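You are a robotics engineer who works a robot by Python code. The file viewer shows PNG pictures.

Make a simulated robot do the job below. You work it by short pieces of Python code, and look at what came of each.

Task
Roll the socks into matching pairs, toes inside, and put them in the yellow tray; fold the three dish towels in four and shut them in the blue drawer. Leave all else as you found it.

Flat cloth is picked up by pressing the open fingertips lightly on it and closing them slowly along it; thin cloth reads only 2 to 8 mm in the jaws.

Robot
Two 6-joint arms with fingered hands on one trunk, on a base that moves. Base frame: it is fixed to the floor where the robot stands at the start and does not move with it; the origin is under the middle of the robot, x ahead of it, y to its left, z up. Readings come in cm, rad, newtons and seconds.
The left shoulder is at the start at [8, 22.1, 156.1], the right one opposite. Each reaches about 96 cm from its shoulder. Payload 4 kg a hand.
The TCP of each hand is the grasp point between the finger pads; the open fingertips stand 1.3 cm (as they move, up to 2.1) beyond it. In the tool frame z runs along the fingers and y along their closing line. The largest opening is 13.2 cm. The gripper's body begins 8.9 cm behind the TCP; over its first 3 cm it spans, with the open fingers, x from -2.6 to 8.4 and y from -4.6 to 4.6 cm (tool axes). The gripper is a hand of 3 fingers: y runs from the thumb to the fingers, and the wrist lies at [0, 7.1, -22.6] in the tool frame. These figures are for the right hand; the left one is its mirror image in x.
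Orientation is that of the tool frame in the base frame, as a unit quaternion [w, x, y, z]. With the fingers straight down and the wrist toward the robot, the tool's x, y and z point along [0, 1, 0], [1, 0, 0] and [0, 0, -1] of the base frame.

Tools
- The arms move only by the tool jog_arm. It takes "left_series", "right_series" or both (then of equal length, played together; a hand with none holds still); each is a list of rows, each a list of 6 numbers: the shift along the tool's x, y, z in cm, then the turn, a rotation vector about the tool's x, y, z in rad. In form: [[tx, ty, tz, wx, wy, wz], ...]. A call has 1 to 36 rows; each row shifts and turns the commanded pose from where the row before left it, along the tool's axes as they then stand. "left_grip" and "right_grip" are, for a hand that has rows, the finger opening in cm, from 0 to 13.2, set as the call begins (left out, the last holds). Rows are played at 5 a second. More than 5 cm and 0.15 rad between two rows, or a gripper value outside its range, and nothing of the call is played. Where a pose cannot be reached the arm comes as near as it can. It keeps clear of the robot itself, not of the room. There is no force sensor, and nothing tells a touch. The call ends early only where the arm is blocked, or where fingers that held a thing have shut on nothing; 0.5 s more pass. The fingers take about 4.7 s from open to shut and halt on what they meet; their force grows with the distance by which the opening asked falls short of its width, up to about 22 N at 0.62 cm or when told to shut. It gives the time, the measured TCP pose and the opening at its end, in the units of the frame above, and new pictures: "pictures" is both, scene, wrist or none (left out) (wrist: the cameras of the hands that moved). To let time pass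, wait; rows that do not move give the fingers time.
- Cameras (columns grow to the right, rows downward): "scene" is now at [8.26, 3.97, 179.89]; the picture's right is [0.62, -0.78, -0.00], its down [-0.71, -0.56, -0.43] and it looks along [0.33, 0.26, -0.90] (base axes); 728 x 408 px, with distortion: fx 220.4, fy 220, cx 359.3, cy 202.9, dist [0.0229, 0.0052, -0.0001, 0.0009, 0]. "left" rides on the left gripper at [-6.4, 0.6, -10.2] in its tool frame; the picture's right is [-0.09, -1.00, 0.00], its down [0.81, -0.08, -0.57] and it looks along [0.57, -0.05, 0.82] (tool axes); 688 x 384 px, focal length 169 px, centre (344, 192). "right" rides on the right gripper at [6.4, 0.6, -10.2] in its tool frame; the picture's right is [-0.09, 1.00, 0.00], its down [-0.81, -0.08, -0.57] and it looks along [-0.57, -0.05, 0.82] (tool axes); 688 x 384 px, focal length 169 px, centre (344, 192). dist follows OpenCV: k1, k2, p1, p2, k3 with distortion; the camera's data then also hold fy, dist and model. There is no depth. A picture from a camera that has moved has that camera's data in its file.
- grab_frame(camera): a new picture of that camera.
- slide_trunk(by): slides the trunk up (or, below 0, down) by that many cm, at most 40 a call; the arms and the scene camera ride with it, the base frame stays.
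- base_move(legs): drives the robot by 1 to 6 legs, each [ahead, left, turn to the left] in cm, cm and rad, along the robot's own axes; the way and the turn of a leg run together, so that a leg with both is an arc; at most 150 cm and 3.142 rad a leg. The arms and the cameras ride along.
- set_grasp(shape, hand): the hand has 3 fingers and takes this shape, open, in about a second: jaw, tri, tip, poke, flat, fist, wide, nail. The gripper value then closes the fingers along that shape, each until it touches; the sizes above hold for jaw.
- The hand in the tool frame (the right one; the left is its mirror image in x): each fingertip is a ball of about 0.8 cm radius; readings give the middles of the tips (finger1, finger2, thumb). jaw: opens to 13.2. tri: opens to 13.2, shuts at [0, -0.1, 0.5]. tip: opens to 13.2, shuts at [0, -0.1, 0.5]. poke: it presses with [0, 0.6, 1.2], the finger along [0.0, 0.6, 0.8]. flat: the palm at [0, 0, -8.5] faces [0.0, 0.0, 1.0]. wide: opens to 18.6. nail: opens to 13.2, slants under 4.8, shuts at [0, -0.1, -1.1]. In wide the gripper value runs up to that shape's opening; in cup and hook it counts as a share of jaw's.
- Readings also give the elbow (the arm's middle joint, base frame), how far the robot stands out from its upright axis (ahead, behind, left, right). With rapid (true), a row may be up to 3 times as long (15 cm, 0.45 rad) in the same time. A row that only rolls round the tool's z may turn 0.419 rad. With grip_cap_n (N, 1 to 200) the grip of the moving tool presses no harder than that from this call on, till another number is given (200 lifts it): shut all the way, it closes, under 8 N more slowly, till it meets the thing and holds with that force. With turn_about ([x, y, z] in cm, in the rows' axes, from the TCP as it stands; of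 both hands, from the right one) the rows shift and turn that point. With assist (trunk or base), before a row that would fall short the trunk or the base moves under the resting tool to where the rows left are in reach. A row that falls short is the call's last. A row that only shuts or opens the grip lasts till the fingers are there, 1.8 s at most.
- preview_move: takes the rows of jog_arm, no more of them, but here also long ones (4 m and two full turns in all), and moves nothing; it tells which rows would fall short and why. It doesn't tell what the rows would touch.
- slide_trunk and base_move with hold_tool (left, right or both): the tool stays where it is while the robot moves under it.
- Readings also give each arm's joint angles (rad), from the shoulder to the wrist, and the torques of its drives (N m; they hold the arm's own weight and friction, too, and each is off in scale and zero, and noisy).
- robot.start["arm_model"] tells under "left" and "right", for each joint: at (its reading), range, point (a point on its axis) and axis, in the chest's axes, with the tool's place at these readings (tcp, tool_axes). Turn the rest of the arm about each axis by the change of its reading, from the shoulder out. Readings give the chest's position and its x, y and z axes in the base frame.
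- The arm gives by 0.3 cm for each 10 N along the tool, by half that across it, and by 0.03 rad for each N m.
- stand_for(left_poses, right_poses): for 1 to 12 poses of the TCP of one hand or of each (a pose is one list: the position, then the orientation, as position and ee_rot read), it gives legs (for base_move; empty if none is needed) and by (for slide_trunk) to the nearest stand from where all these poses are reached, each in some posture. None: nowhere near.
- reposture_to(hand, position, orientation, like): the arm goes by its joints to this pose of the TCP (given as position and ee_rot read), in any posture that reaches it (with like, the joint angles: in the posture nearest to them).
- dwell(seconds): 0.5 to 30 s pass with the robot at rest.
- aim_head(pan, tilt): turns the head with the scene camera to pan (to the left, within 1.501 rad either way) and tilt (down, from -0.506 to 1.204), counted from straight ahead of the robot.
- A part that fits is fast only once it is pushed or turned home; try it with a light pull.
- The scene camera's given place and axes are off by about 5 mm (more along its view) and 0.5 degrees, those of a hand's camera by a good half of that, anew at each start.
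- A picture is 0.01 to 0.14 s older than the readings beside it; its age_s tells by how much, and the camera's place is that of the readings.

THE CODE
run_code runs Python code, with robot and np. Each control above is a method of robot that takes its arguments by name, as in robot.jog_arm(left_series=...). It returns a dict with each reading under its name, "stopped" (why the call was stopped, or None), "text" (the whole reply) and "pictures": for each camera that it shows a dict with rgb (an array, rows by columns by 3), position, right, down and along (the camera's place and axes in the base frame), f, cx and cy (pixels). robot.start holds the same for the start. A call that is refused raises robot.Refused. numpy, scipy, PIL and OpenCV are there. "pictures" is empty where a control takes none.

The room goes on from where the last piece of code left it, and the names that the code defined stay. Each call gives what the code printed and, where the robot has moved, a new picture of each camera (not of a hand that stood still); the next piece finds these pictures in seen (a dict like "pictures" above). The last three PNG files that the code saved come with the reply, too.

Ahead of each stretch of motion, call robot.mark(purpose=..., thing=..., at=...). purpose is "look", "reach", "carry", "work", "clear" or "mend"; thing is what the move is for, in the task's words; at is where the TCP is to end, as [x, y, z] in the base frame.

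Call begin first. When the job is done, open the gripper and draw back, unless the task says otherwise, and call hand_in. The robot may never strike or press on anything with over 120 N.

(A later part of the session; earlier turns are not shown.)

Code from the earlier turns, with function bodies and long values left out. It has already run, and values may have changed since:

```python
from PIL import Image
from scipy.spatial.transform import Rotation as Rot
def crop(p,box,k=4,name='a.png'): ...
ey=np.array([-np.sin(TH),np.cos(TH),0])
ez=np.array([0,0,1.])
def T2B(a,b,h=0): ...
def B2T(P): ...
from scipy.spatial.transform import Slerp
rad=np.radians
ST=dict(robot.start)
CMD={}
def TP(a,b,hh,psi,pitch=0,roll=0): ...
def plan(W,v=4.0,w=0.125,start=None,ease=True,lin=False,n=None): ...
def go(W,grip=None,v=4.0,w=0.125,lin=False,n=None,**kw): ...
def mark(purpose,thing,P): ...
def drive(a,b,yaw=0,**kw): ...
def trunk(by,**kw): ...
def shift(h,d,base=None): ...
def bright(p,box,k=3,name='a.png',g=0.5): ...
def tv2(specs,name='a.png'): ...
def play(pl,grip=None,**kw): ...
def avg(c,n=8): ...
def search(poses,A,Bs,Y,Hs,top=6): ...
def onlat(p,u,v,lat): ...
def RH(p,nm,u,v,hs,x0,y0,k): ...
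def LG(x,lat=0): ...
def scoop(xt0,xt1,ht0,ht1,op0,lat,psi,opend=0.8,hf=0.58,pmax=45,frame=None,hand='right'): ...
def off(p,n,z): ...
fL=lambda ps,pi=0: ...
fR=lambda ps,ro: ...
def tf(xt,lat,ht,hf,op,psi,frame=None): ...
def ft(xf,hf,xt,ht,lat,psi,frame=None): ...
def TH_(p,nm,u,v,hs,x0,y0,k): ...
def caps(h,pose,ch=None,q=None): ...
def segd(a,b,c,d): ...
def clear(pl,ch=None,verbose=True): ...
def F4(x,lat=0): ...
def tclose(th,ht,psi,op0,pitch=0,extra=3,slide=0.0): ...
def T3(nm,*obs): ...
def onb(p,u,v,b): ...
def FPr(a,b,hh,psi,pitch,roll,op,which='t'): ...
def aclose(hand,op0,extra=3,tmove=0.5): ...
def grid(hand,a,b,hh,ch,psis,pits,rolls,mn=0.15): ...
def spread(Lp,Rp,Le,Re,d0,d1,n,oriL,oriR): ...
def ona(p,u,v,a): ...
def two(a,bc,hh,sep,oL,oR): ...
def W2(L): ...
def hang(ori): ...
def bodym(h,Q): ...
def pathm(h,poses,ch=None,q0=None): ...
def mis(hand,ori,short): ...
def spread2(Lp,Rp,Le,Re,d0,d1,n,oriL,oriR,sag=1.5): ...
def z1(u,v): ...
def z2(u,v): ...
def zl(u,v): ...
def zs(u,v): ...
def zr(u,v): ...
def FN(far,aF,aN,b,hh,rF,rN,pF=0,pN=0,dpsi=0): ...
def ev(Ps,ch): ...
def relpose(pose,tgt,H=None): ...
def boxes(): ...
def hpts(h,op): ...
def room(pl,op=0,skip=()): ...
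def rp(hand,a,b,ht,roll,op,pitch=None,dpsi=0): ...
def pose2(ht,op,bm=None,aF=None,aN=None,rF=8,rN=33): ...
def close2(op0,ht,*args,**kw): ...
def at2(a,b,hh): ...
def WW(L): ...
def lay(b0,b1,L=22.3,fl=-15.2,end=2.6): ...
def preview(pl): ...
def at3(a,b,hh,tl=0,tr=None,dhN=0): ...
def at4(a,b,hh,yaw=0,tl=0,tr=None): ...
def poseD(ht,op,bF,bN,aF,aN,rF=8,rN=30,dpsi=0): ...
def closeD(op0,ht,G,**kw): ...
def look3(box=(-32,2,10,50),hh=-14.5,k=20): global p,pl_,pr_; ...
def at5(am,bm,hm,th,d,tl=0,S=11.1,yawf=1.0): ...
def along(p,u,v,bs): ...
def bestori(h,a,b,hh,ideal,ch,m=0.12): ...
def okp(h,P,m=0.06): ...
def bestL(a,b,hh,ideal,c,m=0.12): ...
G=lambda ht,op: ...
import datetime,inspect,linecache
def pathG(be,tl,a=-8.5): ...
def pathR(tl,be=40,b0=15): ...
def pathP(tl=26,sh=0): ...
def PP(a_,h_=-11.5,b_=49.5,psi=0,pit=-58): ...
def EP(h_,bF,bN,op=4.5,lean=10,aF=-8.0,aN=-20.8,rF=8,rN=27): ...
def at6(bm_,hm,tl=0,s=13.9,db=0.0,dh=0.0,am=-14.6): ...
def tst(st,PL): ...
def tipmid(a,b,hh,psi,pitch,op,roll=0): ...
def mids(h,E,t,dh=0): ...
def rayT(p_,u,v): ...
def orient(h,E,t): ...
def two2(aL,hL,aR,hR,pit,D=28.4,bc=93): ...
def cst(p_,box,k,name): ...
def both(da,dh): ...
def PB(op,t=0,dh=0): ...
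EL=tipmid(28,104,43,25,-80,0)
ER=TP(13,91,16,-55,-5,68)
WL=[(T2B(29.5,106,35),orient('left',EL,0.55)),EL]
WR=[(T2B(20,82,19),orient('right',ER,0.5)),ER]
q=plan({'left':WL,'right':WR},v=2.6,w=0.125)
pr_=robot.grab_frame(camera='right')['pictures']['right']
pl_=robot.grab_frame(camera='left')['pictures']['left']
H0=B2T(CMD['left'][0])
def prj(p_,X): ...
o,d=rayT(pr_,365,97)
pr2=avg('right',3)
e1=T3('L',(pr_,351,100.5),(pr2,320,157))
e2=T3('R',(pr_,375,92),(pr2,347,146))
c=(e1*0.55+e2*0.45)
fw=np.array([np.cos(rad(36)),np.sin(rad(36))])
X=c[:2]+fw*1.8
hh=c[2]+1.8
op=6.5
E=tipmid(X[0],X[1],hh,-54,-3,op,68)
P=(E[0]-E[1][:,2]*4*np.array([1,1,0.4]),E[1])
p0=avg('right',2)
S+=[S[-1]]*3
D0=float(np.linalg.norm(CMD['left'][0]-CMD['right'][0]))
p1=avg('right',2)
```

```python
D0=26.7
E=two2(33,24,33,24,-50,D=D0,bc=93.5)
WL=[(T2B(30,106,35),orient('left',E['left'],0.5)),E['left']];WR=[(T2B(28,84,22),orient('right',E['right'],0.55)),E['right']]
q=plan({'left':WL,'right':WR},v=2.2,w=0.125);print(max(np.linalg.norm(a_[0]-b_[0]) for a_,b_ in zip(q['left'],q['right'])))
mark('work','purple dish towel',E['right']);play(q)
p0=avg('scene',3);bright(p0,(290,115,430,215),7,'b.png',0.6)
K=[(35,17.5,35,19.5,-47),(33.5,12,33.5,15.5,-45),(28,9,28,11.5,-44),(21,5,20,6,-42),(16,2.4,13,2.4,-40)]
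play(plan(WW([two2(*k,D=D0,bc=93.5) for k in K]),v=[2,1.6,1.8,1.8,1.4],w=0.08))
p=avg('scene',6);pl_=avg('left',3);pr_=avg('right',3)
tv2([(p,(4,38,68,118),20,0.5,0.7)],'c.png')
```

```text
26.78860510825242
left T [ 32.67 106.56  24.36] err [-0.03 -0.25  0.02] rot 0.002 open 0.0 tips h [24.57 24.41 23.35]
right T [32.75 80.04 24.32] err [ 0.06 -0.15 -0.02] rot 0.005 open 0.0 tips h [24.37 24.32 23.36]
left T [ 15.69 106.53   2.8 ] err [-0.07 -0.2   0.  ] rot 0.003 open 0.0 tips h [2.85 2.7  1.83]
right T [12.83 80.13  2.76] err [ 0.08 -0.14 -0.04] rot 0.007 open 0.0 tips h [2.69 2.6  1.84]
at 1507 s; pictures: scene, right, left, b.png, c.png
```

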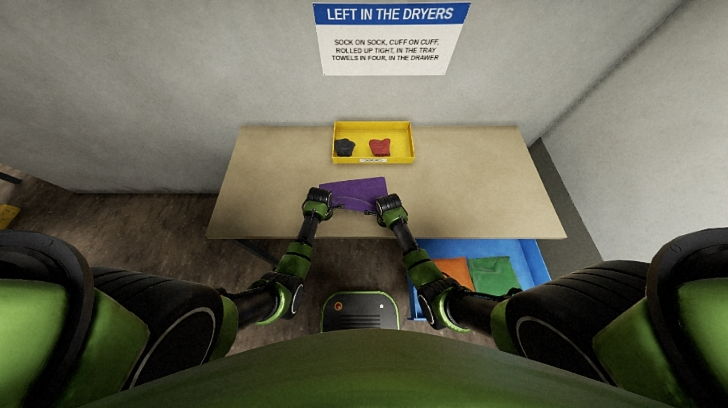

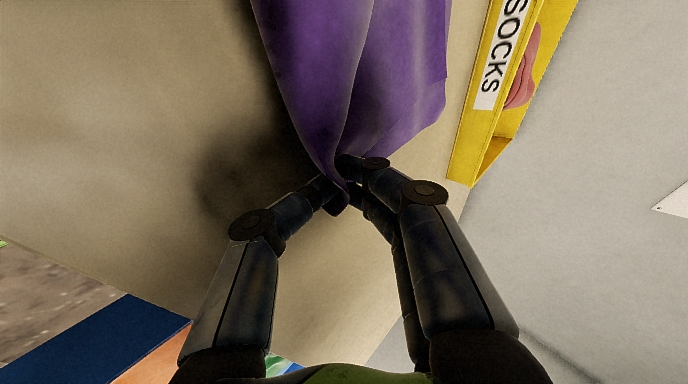

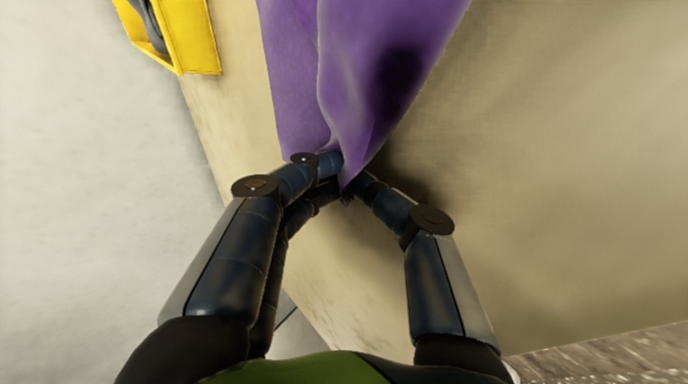

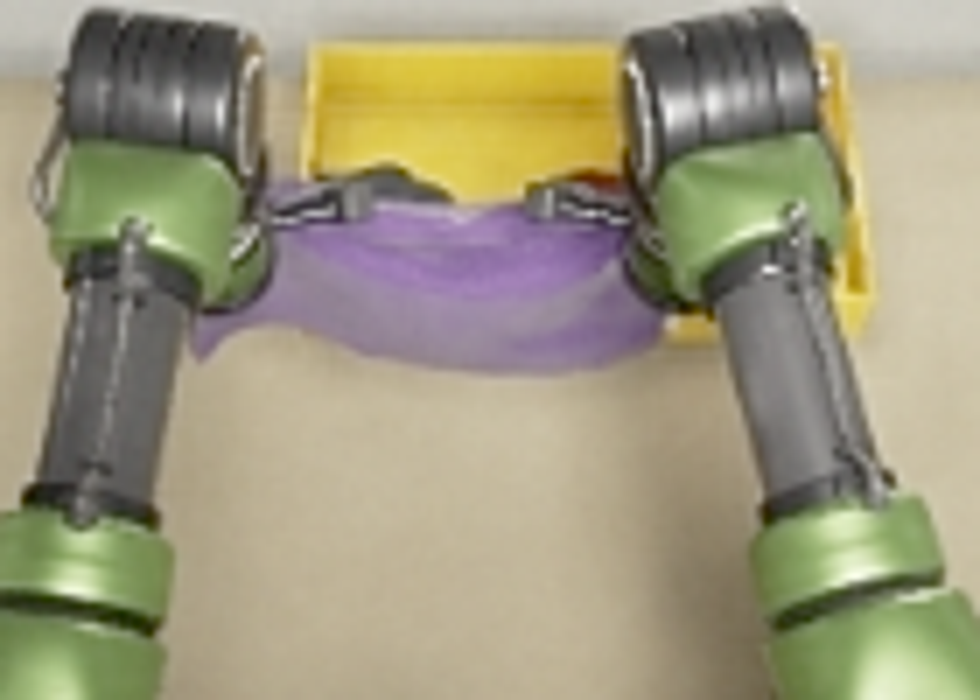

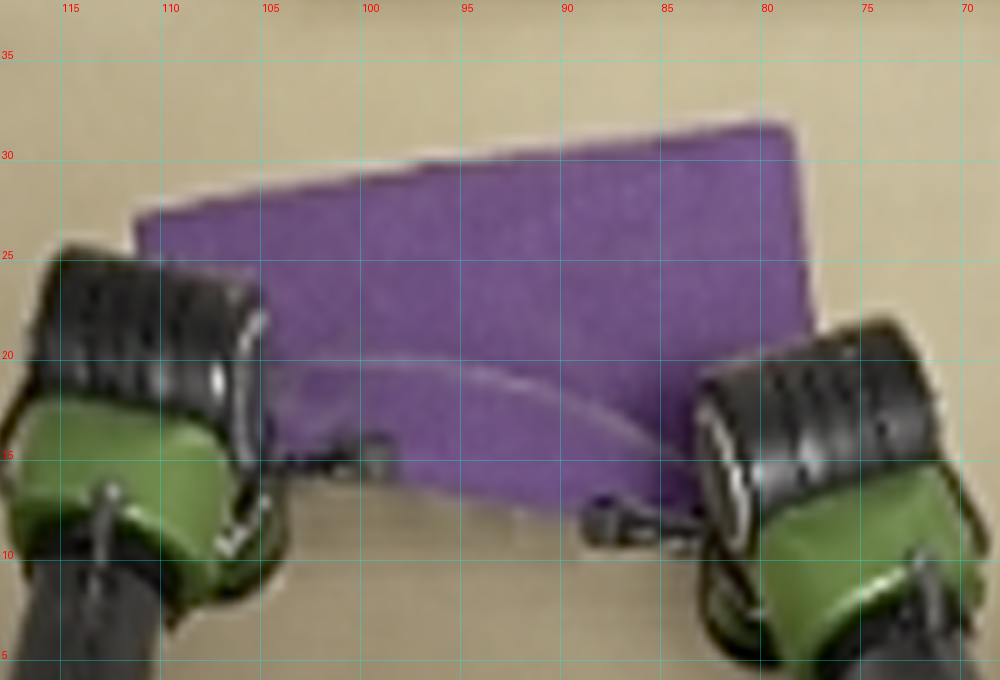

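```python
play(plan(WW([both(-0.8,0.8)]),n=6,ease=False),grip={'left':3.2,'right':3.2})
mark('reach','purple dish towel',T2B(25.5,94.4,10))
bm=94.4;aF=25.6;aN=14.9;rN=31;tgt=(-45,106.5,-0.28)
pre=pose2(11,4.5,bm,aF,aN,8,rN);rel={h:relpose(pre[h],tgt,138.1) for h in pre}
up=both(-3,6);done=False
for t1,dh in ((0.5,0),(0.6,-3),(0.4,3)):
    mid={h:((up[h][0]+rel[h][0])/2+ez*dh+(ey*4 if h=='left' else -ey*5),Slerp([0,1],Rot.from_matrix([up[h][1],rel[h][1]]))(t1+0.15).as_matrix()) for h in up}
    q=plan(WW([up,mid,rel]),v=[1.6,3,3],w=0.125)
    if preview(q): done=True;break
print(done,[pathm(h,q[h]) for h in q])
play(q,grip={'left':4.5,'right':4.5});drive(*tgt);trunk(-15)
pl_=avg('left',3);pr_=avg('right',3)
tv2([(pl_,(6,36,74,114),18,0.5,0.7),(pr_,(6,36,74,114),18,0.5,0.7)],'c.png')
```

```text
left T [ 14.9  106.47   3.52] err [-0.07 -0.26 -0.08] rot 0.003 open 3.33 tips h [4.77 4.67 1.59]
right T [12.02 80.17  3.53] err [ 0.07 -0.11 -0.07] rot 0.007 open 3.28 tips h [4.77 4.76 1.6 ]
True [(0.26, 4.1, 0.12), (0.32, 2.9, 0.11)]
left T [30.21 98.65 26.46] err [-0.16 -0.28  0.02] rot 0.006 open 4.55 tips h [26.17 25.89 25.99]
right T [19.88 95.8  26.64] err [-0.03 -0.09  0.02] rot 0.005 open 4.5 tips h [27.11 25.9  26.01]
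base [-45.   106.9   -0.27]
chest [19.78, 99.69, 138.13]
at 1518 s; pictures: scene, right, left, c.png
```

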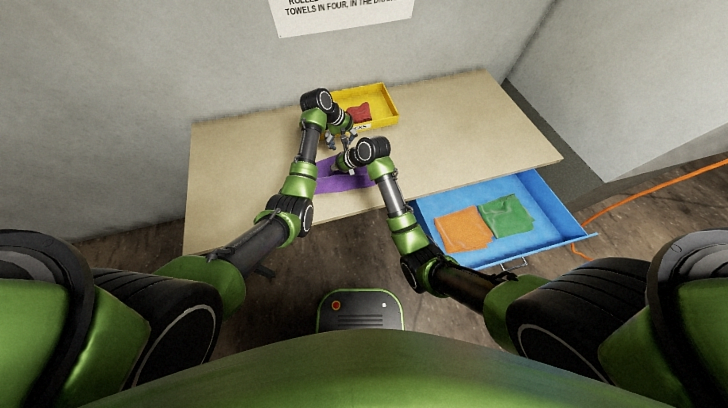

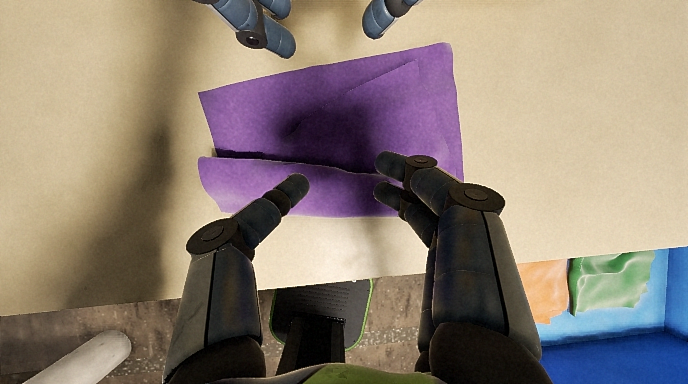

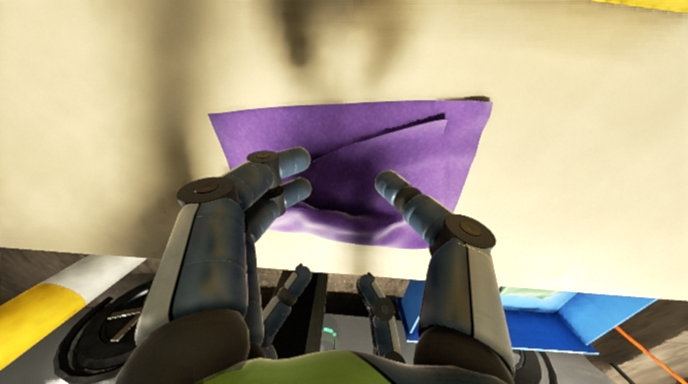

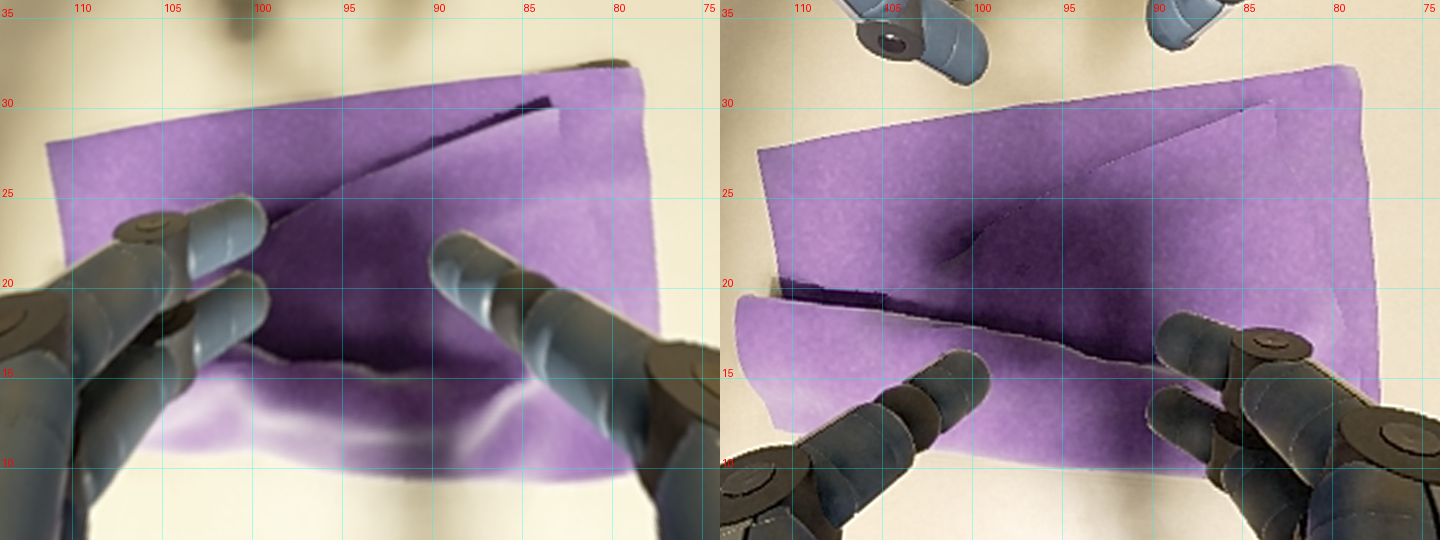

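```python
aF=25.6;aN=13.6;op0=5.5
def PM(dh,op): return {'left':rp('left',aF,95.2,0.5+dh,8,op),'right':rp('right',aN,94.7,0.62+dh,rN,op)}
mark('work','purple dish towel',PM(0,0)['left'])
play(plan(WW([PM(4,op0),PM(0,op0)]),v=[2,0.9]),grip={'left':op0,'right':op0})
S=[PM(0,max(0,op0-0.56*k)) for k in range(1,11)];S+=[S[-1]]*3
play(WW(S),grip={'left':0,'right':0},grip_cap_n=14)
go({h:[shift(h,[0,0,1.5]),shift(h,[0,0,6.5])] for h in CMD},v=[0.6,1.6])
print(ST['left_fingertips'], ST['right_fingertips'])
```

```text
left T [25.51 95.24  1.13] err [-0.02  0.    0.07] rot 0.005 open 5.46 tips h [0.93 0.51 0.68]
right T [13.32 94.78  1.4 ] err [-0.03  0.09  0.06] rot 0.007 open 5.46 tips h [1.98 0.69 0.7 ]
left T [25.56 95.2   1.22] err [ 0.02 -0.04  0.16] rot 0.004 open 0.0 tips h [0.77 0.43 0.68]
right T [13.31 94.72  1.48] err [-0.04  0.03  0.14] rot 0.007 open 0.0 tips h [1.59 0.58 1.04]
left T [25.59 95.27  7.4 ] err [ 0.06  0.02 -0.16] rot 0.004 open 0.0 tips h [6.95 6.74 6.86]
right T [13.3  94.69  7.8 ] err [-0.06  0.   -0.04] rot 0.004 open 0.0 tips h [7.91 6.89 7.35]
[[-1.19, 0.48, 0.63], [1.12, 0.72, 0.53], [0.0, -1.15, 0.51]] [[1.29, 0.79, 0.74], [-1.21, 0.81, 0.43], [-0.04, -0.68, 0.42]]
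at 1528 s; pictures: scene, right, left
```

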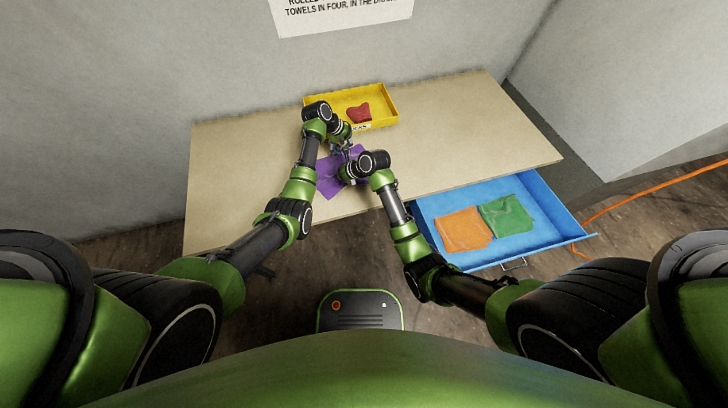

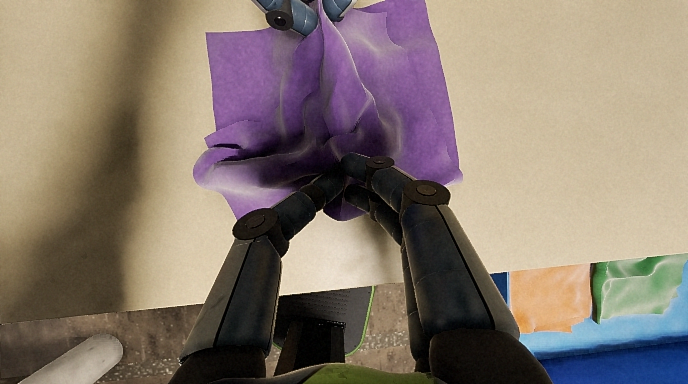

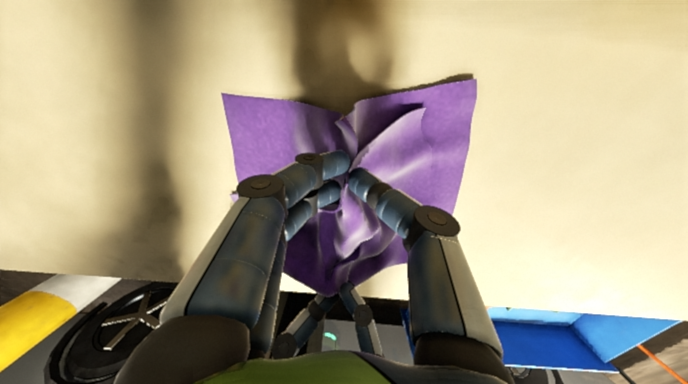

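```python
ORI={h:CMD[h][1] for h in CMD};OFF={h:B2T(CMD[h][0])-B2T(CMD['left'][0]) for h in CMD}
mark('carry','purple dish towel',T2B(25.5,95.2,21))
go(WW([at2(25.5,95.2,21)]),v=2.0)
print(OFF)
```

```text
left T [25.52 95.2  20.81] err [ 0.02 -0.01 -0.19] rot 0.004 open 0.0 tips h [20.36 20.15 20.27]
right T [13.28 94.65 21.22] err [-0.04 -0.   -0.06] rot 0.004 open 0.0 tips h [21.33 20.31 20.77]
{'left': array([0., 0., 0.]), 'right': array([-12.18,  -0.55,   0.28])}
at 1531 s; pictures: scene, right, left
```

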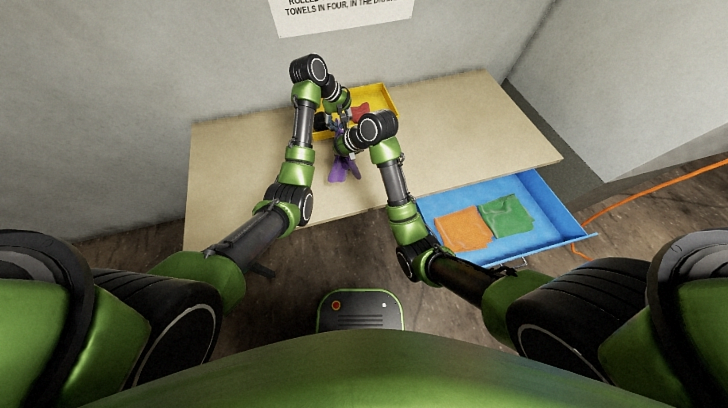

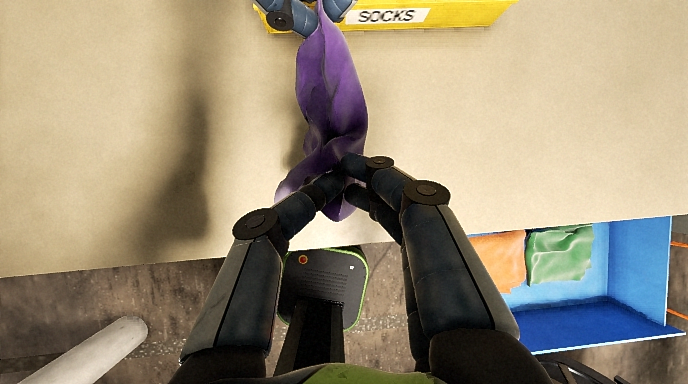

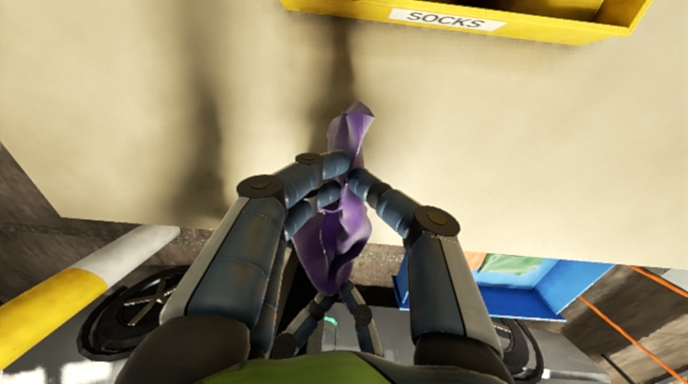

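```python
mark('carry','purple dish towel',T2B(-8.2,43.5,-10.3))
drive(-56,67.5,-0.3)
play(plan(WW([at3(3,59.5,20),at3(-7,61,17.5),at3(-8.2,61.3,7)]),v=[2.8,2.6,2.4],w=0.08))
K=[(61,3.8,0),(59,1.2,5),(55,-1.8,12),(49.8,-6.2,19),(45.6,-9.4,23),(43.6,-10.3,24)]
play(plan(WW([at3(-8.2,*k) for k in K]),v=[1.8,1.5,1.7,1.7,1.5,1.1],w=0.08))
pl_=avg('left',2);pr_=avg('right',2)
Image.fromarray((255*(np.hstack([pl_['rgb'],pr_['rgb']])/255.)**0.5).astype(np.uint8)).save('b.png')
```

```text
base [-56.34  67.64  -0.3 ]
left T [-8.16 61.34  7.  ] err [0.04 0.04 0.  ] rot 0.003 open 0.0 tips h [6.55 6.34 6.47]
right T [-20.37  60.81   7.27] err [ 0.02  0.05 -0.01] rot 0.004 open 0.0 tips h [7.38 6.37 6.82]
left T [ -8.27  43.62 -10.27] err [-0.06  0.03  0.03] rot 0.003 open 0.0 tips h [-10.48 -10.6  -11.04]
right T [-20.41  43.02 -10.02] err [-0.04 -0.03 -0.  ] rot 0.005 open 0.0 tips h [-10.24 -11.21 -10.17]
at 1543 s; pictures: scene, right, left, b.png
```

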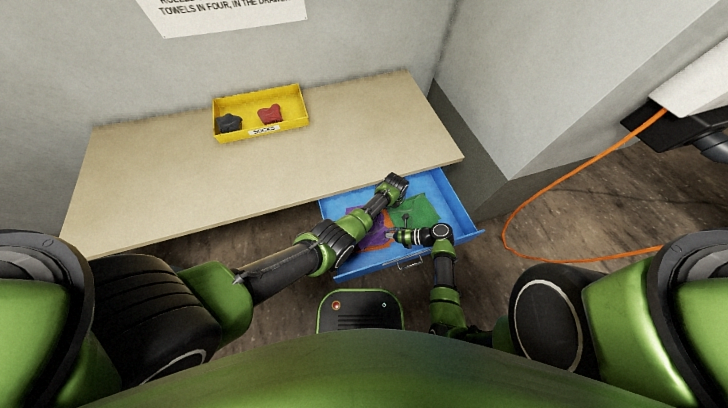

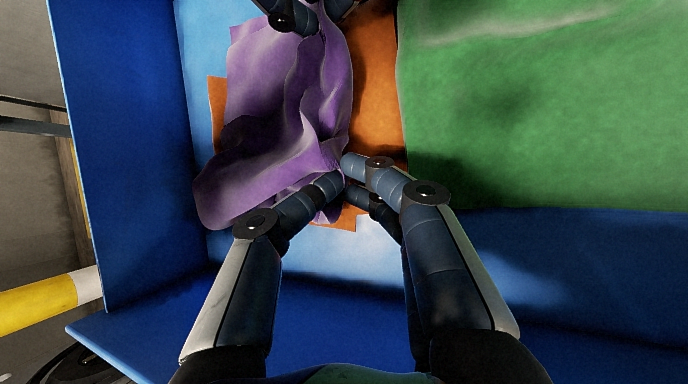

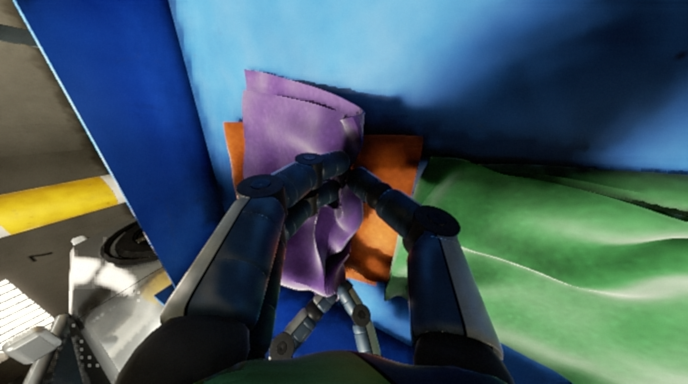

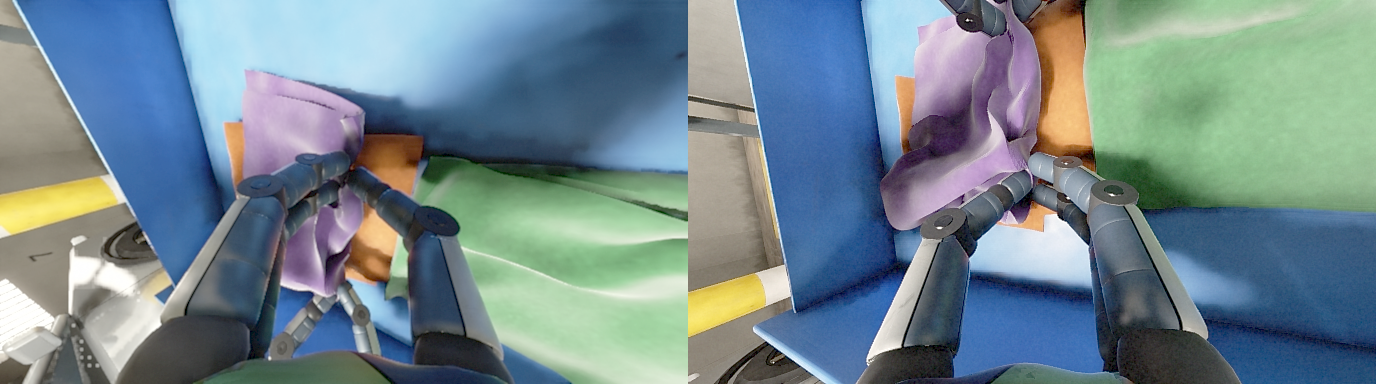

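```python
mark('clear','purple dish towel',T2B(-8.2,44,9))
play(plan(WW([at3(-8.2,43.4,-9.8,24)]),n=6,ease=False),grip={'left':3,'right':3})
play(plan(WW([at3(-8.2,41.8,-8.3,24),at3(-8.2,41,-4.5,20),at3(-8.2,42.5,3,10),at3(-8.2,44.5,9,0)]),v=[0.8,1.4,2.2,2.4],w=0.09),grip={'left':4.5,'right':4.5})
pit=-56
Wr=[TP(-30,46,4.5,-55,-20,18),TP(-38.5,47,0.5,-22,-40,6),TP(-39.8,48.7,-7,-4,pit+6,0),PP(-37.2,-12,pit=pit)]
Lend=TP(-2,62,14,85,0,-8);sll=Slerp([0,1],Rot.from_matrix([CMD['left'][1],Lend[1]]))
Wl=[((1-t)*CMD['left'][0]+t*Lend[0],sll(t).as_matrix()) for t in (0.4,0.75,0.92,1.0)]
mark('reach','blue drawer',Wr[-1]);play(plan({'right':Wr,'left':Wl},v=[3.2,2.8,2.4,1.8],w=0.115),grip={'right':0,'left':6},grip_cap_n=200)
print(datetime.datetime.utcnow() if hasattr(datetime,'datetime') else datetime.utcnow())
```

```text
left T [-8.26 43.42 -9.82] err [-0.06  0.03 -0.02] rot 0.005 open 2.99 tips h [ -9.14  -9.38 -11.17]
right T [-20.4   42.83  -9.55] err [-0.02 -0.02 -0.03] rot 0.004 open 2.99 tips h [-10.05 -11.26  -9.07]
left T [-8.24 44.53  9.03] err [-0.03  0.04  0.03] rot 0.004 open 4.5 tips h [8.78 8.45 8.51]
right T [-20.35  43.89   9.37] err [ 0.02 -0.07  0.09] rot 0.004 open 4.47 tips h [9.83 8.53 8.72]
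right T [-37.18  49.41 -11.93] err [ 0.01 -0.09  0.07] rot 0.004 open 0.0 tips h [-11.89 -11.89 -12.37]
left T [-1.97 62.03 14.03] err [0.03 0.02 0.03] rot 0.003 open 5.93 tips h [13.7  13.37 13.58]
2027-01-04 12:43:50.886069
at 1553 s; pictures: scene, right, left
```

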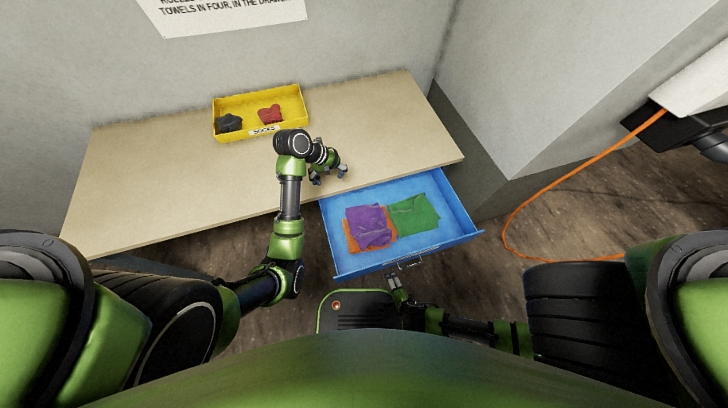

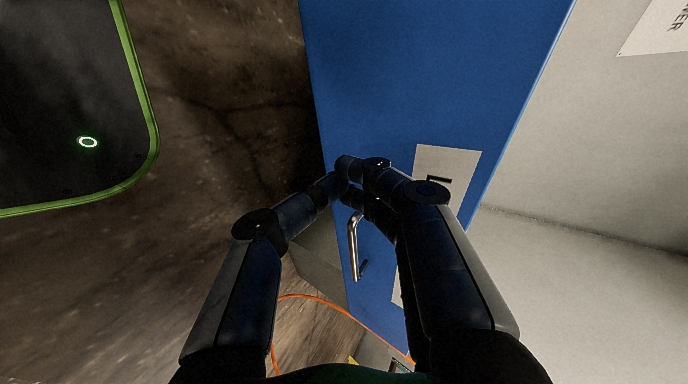

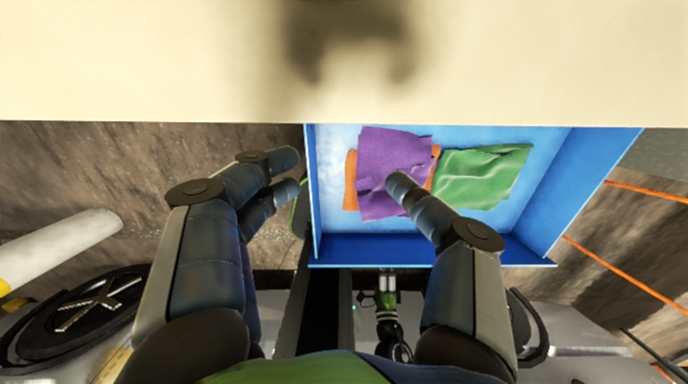

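```python
import inspect
ps=avg('scene',10);pl_=avg('left',10)
crop(ps,(320,165,490,285),7,'a.png')
crop(pl_,(300,110,560,270),5,'b.png')
tv2([(ps,(-36,4,10,70),14,-13,0.8)],'c.png')
```

```text
at 1553 s; pictures: a.png, b.png, c.png
```

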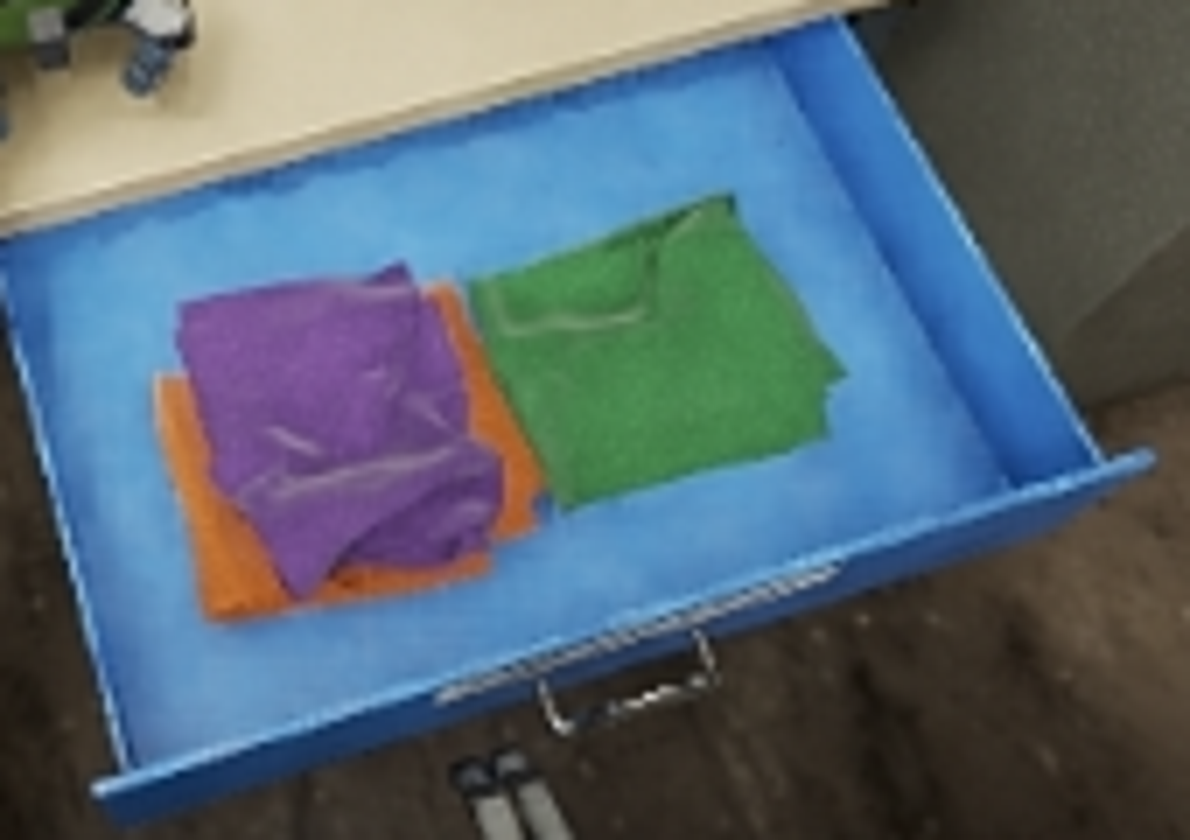

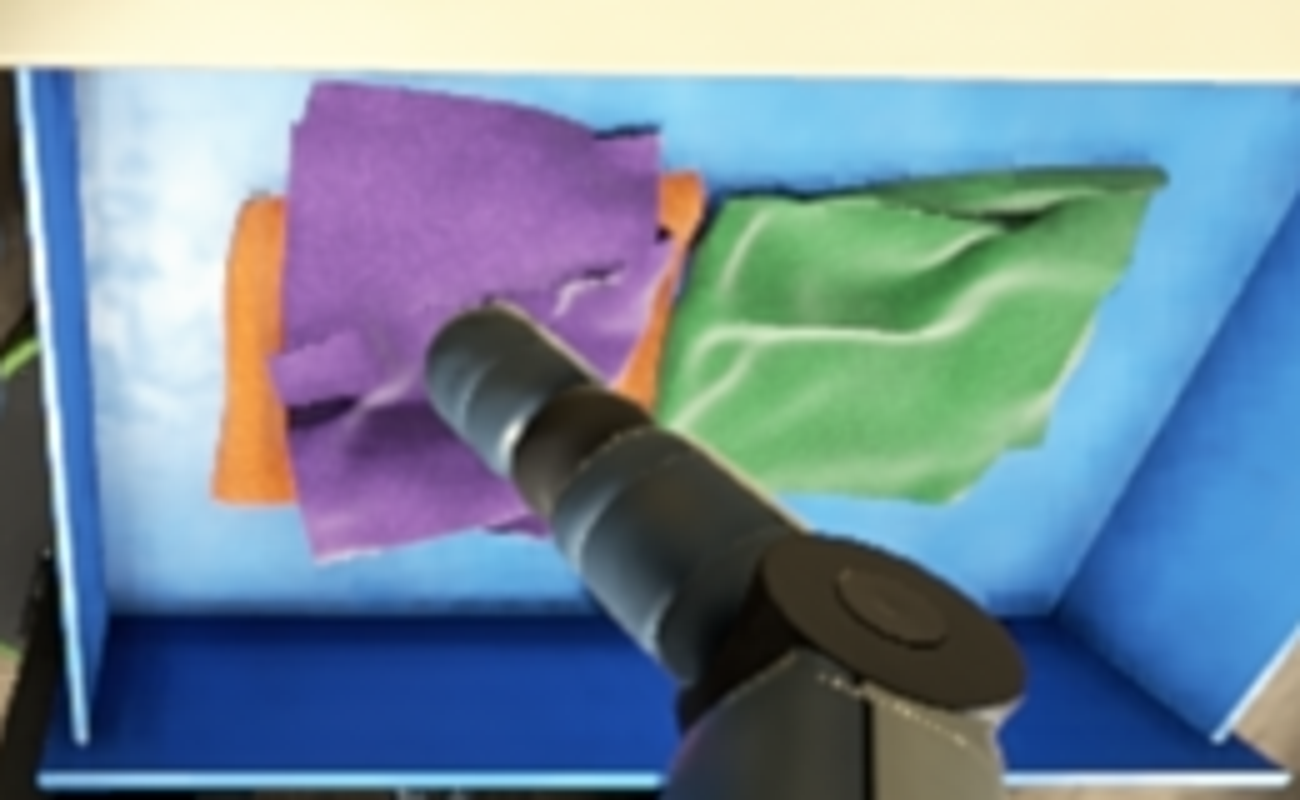

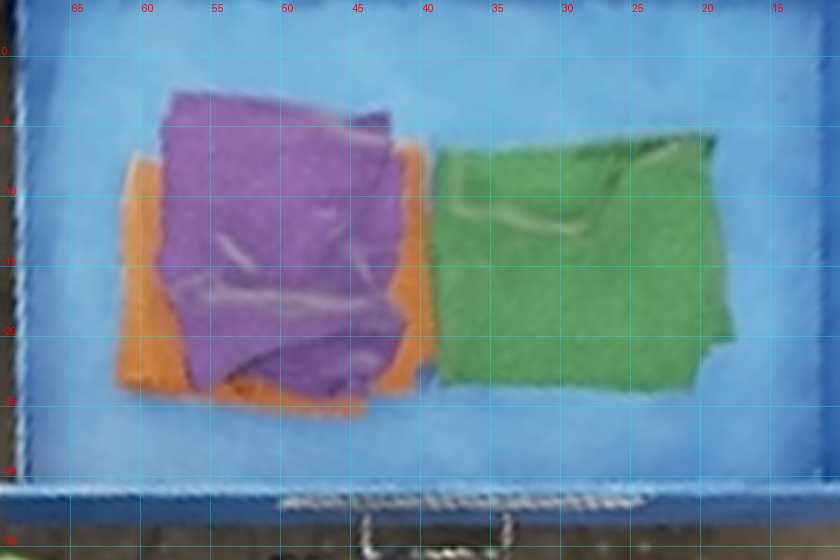

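```python
import linecache
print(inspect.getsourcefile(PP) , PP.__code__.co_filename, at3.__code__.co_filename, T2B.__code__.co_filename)
pre=PP.__code__.co_filename.rstrip('0123456789>.py')
ks=[k for k in linecache.cache if k.startswith(pre)]
print(pre,len(ks),ks[:3],ks[-3:])
```

```text
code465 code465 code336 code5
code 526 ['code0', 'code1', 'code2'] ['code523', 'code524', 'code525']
at 1553 s; pictures: none, as the robot has not moved
```

```python
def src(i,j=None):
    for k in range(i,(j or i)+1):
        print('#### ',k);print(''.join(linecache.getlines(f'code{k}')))
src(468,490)
```

```text
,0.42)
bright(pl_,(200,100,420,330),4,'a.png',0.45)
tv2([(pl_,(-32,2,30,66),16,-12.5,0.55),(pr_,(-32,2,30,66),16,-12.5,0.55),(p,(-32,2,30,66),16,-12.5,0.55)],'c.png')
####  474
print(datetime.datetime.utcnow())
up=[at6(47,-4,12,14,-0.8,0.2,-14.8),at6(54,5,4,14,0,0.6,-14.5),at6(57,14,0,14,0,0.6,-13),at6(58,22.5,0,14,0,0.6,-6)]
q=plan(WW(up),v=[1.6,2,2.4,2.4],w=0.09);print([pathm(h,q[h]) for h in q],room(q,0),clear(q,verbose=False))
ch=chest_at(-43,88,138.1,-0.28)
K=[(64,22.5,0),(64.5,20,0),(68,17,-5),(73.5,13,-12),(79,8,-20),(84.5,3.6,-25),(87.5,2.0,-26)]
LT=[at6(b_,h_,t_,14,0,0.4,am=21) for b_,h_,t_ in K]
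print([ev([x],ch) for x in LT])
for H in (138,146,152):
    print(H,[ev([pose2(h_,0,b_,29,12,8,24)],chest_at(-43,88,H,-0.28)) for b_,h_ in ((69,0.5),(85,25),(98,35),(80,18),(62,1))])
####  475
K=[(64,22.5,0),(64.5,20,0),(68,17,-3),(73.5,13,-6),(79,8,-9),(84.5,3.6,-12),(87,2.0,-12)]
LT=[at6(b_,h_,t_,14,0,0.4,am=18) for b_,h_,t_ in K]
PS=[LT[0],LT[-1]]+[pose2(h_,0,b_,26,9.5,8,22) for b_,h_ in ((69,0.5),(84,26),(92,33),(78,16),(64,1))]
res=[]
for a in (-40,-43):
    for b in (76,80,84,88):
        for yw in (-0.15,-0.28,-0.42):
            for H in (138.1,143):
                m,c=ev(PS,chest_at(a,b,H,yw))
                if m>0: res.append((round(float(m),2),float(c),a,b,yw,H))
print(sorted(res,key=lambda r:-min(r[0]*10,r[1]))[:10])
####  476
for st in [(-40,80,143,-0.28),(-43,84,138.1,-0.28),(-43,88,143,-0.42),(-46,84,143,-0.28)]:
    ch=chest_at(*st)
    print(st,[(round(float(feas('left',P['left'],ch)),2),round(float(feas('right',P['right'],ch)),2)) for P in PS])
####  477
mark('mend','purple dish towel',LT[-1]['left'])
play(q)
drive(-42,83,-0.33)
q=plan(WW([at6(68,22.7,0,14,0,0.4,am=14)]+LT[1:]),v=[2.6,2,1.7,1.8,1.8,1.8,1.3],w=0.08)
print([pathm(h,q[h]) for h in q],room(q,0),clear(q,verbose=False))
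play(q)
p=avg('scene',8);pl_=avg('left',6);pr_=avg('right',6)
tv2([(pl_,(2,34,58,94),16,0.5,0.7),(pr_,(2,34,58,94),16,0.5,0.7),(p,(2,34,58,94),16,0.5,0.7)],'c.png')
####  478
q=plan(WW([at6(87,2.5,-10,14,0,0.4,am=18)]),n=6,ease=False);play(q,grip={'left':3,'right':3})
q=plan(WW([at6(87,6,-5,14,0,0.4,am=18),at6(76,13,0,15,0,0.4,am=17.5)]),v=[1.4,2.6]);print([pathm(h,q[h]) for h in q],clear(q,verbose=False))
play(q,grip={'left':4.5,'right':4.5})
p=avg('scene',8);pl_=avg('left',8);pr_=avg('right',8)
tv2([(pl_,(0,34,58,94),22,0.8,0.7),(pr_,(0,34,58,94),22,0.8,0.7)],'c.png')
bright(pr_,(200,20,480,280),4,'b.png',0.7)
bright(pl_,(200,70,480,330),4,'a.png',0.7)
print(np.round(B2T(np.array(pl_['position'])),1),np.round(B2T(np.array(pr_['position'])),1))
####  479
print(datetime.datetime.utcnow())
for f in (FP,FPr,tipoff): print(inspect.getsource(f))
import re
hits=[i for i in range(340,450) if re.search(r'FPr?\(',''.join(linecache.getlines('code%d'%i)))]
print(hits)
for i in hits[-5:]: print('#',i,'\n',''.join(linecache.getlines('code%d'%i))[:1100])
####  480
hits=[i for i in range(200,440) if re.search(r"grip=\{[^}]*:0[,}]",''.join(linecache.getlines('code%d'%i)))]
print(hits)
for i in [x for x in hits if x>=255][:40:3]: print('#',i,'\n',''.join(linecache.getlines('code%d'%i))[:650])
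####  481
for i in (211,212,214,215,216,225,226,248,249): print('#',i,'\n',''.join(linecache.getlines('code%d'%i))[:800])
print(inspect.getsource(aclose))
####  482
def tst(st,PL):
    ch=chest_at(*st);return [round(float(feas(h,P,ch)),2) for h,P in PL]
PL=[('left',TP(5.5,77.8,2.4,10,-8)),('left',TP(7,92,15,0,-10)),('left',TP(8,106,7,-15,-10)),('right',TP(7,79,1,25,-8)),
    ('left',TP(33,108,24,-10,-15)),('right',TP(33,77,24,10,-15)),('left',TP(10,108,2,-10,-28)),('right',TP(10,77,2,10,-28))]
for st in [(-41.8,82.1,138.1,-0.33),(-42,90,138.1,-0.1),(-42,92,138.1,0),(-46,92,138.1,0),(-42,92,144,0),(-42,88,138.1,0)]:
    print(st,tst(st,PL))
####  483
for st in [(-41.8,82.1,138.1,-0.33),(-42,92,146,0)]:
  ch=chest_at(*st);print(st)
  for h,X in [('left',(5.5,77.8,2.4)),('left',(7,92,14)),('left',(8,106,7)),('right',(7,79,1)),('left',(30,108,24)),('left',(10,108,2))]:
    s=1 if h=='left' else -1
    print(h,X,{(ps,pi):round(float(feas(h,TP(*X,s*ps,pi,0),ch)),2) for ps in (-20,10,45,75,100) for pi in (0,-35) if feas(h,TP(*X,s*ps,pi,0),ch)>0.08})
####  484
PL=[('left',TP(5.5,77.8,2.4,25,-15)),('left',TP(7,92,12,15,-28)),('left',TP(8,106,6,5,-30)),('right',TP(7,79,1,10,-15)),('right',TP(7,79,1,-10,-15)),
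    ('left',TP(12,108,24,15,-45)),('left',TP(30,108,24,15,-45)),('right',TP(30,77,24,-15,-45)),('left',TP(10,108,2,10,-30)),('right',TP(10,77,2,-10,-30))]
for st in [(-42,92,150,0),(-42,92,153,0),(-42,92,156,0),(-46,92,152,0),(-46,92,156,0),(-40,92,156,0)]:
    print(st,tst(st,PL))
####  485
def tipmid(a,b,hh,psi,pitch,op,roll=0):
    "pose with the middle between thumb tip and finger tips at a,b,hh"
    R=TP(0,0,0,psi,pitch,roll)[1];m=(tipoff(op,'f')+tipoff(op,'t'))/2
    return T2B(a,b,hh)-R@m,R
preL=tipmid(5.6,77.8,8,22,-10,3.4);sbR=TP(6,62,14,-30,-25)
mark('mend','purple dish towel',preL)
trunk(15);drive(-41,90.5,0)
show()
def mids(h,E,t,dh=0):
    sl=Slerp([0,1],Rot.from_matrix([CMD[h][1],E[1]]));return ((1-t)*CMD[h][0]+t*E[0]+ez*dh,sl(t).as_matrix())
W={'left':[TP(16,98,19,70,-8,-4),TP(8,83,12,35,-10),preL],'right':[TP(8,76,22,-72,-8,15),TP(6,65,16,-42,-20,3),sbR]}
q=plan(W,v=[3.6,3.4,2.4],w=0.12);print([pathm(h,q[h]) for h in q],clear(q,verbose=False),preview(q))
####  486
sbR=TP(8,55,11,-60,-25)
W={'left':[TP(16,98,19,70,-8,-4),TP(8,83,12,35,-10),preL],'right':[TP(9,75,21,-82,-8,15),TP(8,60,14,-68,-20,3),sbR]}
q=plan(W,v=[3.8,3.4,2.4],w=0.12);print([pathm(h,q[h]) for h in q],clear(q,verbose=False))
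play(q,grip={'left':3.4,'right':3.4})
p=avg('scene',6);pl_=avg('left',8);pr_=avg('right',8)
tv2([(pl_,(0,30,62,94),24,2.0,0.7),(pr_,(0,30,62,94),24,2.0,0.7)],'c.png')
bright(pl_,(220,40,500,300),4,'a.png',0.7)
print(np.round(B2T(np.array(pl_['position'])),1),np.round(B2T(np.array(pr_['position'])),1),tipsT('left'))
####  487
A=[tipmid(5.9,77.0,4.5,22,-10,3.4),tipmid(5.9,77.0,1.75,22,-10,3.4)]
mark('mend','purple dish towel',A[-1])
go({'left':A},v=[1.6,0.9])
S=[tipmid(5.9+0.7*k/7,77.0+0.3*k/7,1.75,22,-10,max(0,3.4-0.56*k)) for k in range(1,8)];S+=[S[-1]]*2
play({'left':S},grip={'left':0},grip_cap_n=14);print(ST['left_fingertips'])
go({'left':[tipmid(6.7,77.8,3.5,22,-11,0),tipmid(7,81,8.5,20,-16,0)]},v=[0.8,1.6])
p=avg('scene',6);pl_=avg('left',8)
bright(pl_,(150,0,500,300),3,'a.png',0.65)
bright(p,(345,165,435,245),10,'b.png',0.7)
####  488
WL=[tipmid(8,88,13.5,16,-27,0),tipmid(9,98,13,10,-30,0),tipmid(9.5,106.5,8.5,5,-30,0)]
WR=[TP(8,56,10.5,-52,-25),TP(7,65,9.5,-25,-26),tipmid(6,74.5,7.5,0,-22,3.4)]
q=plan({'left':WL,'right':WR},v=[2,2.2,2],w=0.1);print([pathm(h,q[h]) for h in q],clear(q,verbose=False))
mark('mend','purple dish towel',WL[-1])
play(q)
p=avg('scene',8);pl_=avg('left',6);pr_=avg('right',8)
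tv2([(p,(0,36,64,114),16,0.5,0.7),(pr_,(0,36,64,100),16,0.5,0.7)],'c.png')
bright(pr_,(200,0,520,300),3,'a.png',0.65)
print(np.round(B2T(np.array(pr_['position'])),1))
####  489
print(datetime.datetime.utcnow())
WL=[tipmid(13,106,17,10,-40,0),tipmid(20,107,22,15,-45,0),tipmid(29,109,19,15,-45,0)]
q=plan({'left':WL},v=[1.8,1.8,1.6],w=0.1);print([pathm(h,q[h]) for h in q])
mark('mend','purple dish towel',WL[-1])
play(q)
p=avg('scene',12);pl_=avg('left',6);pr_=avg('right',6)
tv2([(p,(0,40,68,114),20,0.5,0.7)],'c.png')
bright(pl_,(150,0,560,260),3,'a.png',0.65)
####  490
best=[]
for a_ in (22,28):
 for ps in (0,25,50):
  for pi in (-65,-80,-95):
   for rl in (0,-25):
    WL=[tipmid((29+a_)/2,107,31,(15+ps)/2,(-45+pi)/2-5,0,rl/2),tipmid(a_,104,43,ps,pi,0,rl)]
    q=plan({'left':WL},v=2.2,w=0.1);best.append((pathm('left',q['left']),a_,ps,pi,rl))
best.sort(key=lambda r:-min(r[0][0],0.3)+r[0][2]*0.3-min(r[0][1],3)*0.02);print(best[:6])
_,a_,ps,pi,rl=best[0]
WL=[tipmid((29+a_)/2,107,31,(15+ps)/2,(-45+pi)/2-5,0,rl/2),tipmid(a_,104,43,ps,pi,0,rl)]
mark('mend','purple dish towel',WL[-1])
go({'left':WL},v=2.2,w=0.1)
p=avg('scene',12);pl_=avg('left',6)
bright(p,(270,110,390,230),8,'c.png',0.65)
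at 1553 s; pictures: none, as the robot has not moved
```

```python
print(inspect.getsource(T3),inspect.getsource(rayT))
T3('nearleft',(ps,364.0,250.3),(pl_,363.4,222.6))
T3('farleft',(ps,345.9,208.1),(pl_,362.6,126.4))
T3('farright',(ps,377.9,202.1),(pl_,432,137))
T3('crack',(ps,374,218.5),(pl_,415,167))
T3('ridgeL',(ps,356.5,234.5),(pl_,372,190))
T3('orange nl',(ps,349.5,253.5),(pl_,342.5,210))
T3('orange fl',(ps,342,219),(pl_,349,150))
T3('green fr',(ps,424.5,192.7),(pl_,533,145))
tv2([(p,(4,38,68,118),20,0.5,0.7)],'a.png')
bright(pr_,(150,0,560,384),3,'b.png',0.5)
```

```text
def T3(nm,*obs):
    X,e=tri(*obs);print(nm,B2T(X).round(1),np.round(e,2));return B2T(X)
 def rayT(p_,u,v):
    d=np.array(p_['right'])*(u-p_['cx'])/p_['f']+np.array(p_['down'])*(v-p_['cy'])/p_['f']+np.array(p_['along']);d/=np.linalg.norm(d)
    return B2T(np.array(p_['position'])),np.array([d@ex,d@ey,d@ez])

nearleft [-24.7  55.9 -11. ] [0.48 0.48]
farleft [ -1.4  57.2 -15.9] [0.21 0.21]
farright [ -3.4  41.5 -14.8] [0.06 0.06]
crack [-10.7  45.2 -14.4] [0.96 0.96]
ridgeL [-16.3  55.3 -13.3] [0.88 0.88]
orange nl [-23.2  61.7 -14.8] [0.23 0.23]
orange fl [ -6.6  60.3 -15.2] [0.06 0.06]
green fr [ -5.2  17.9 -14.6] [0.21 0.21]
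at 1553 s; pictures: a.png, b.png
```

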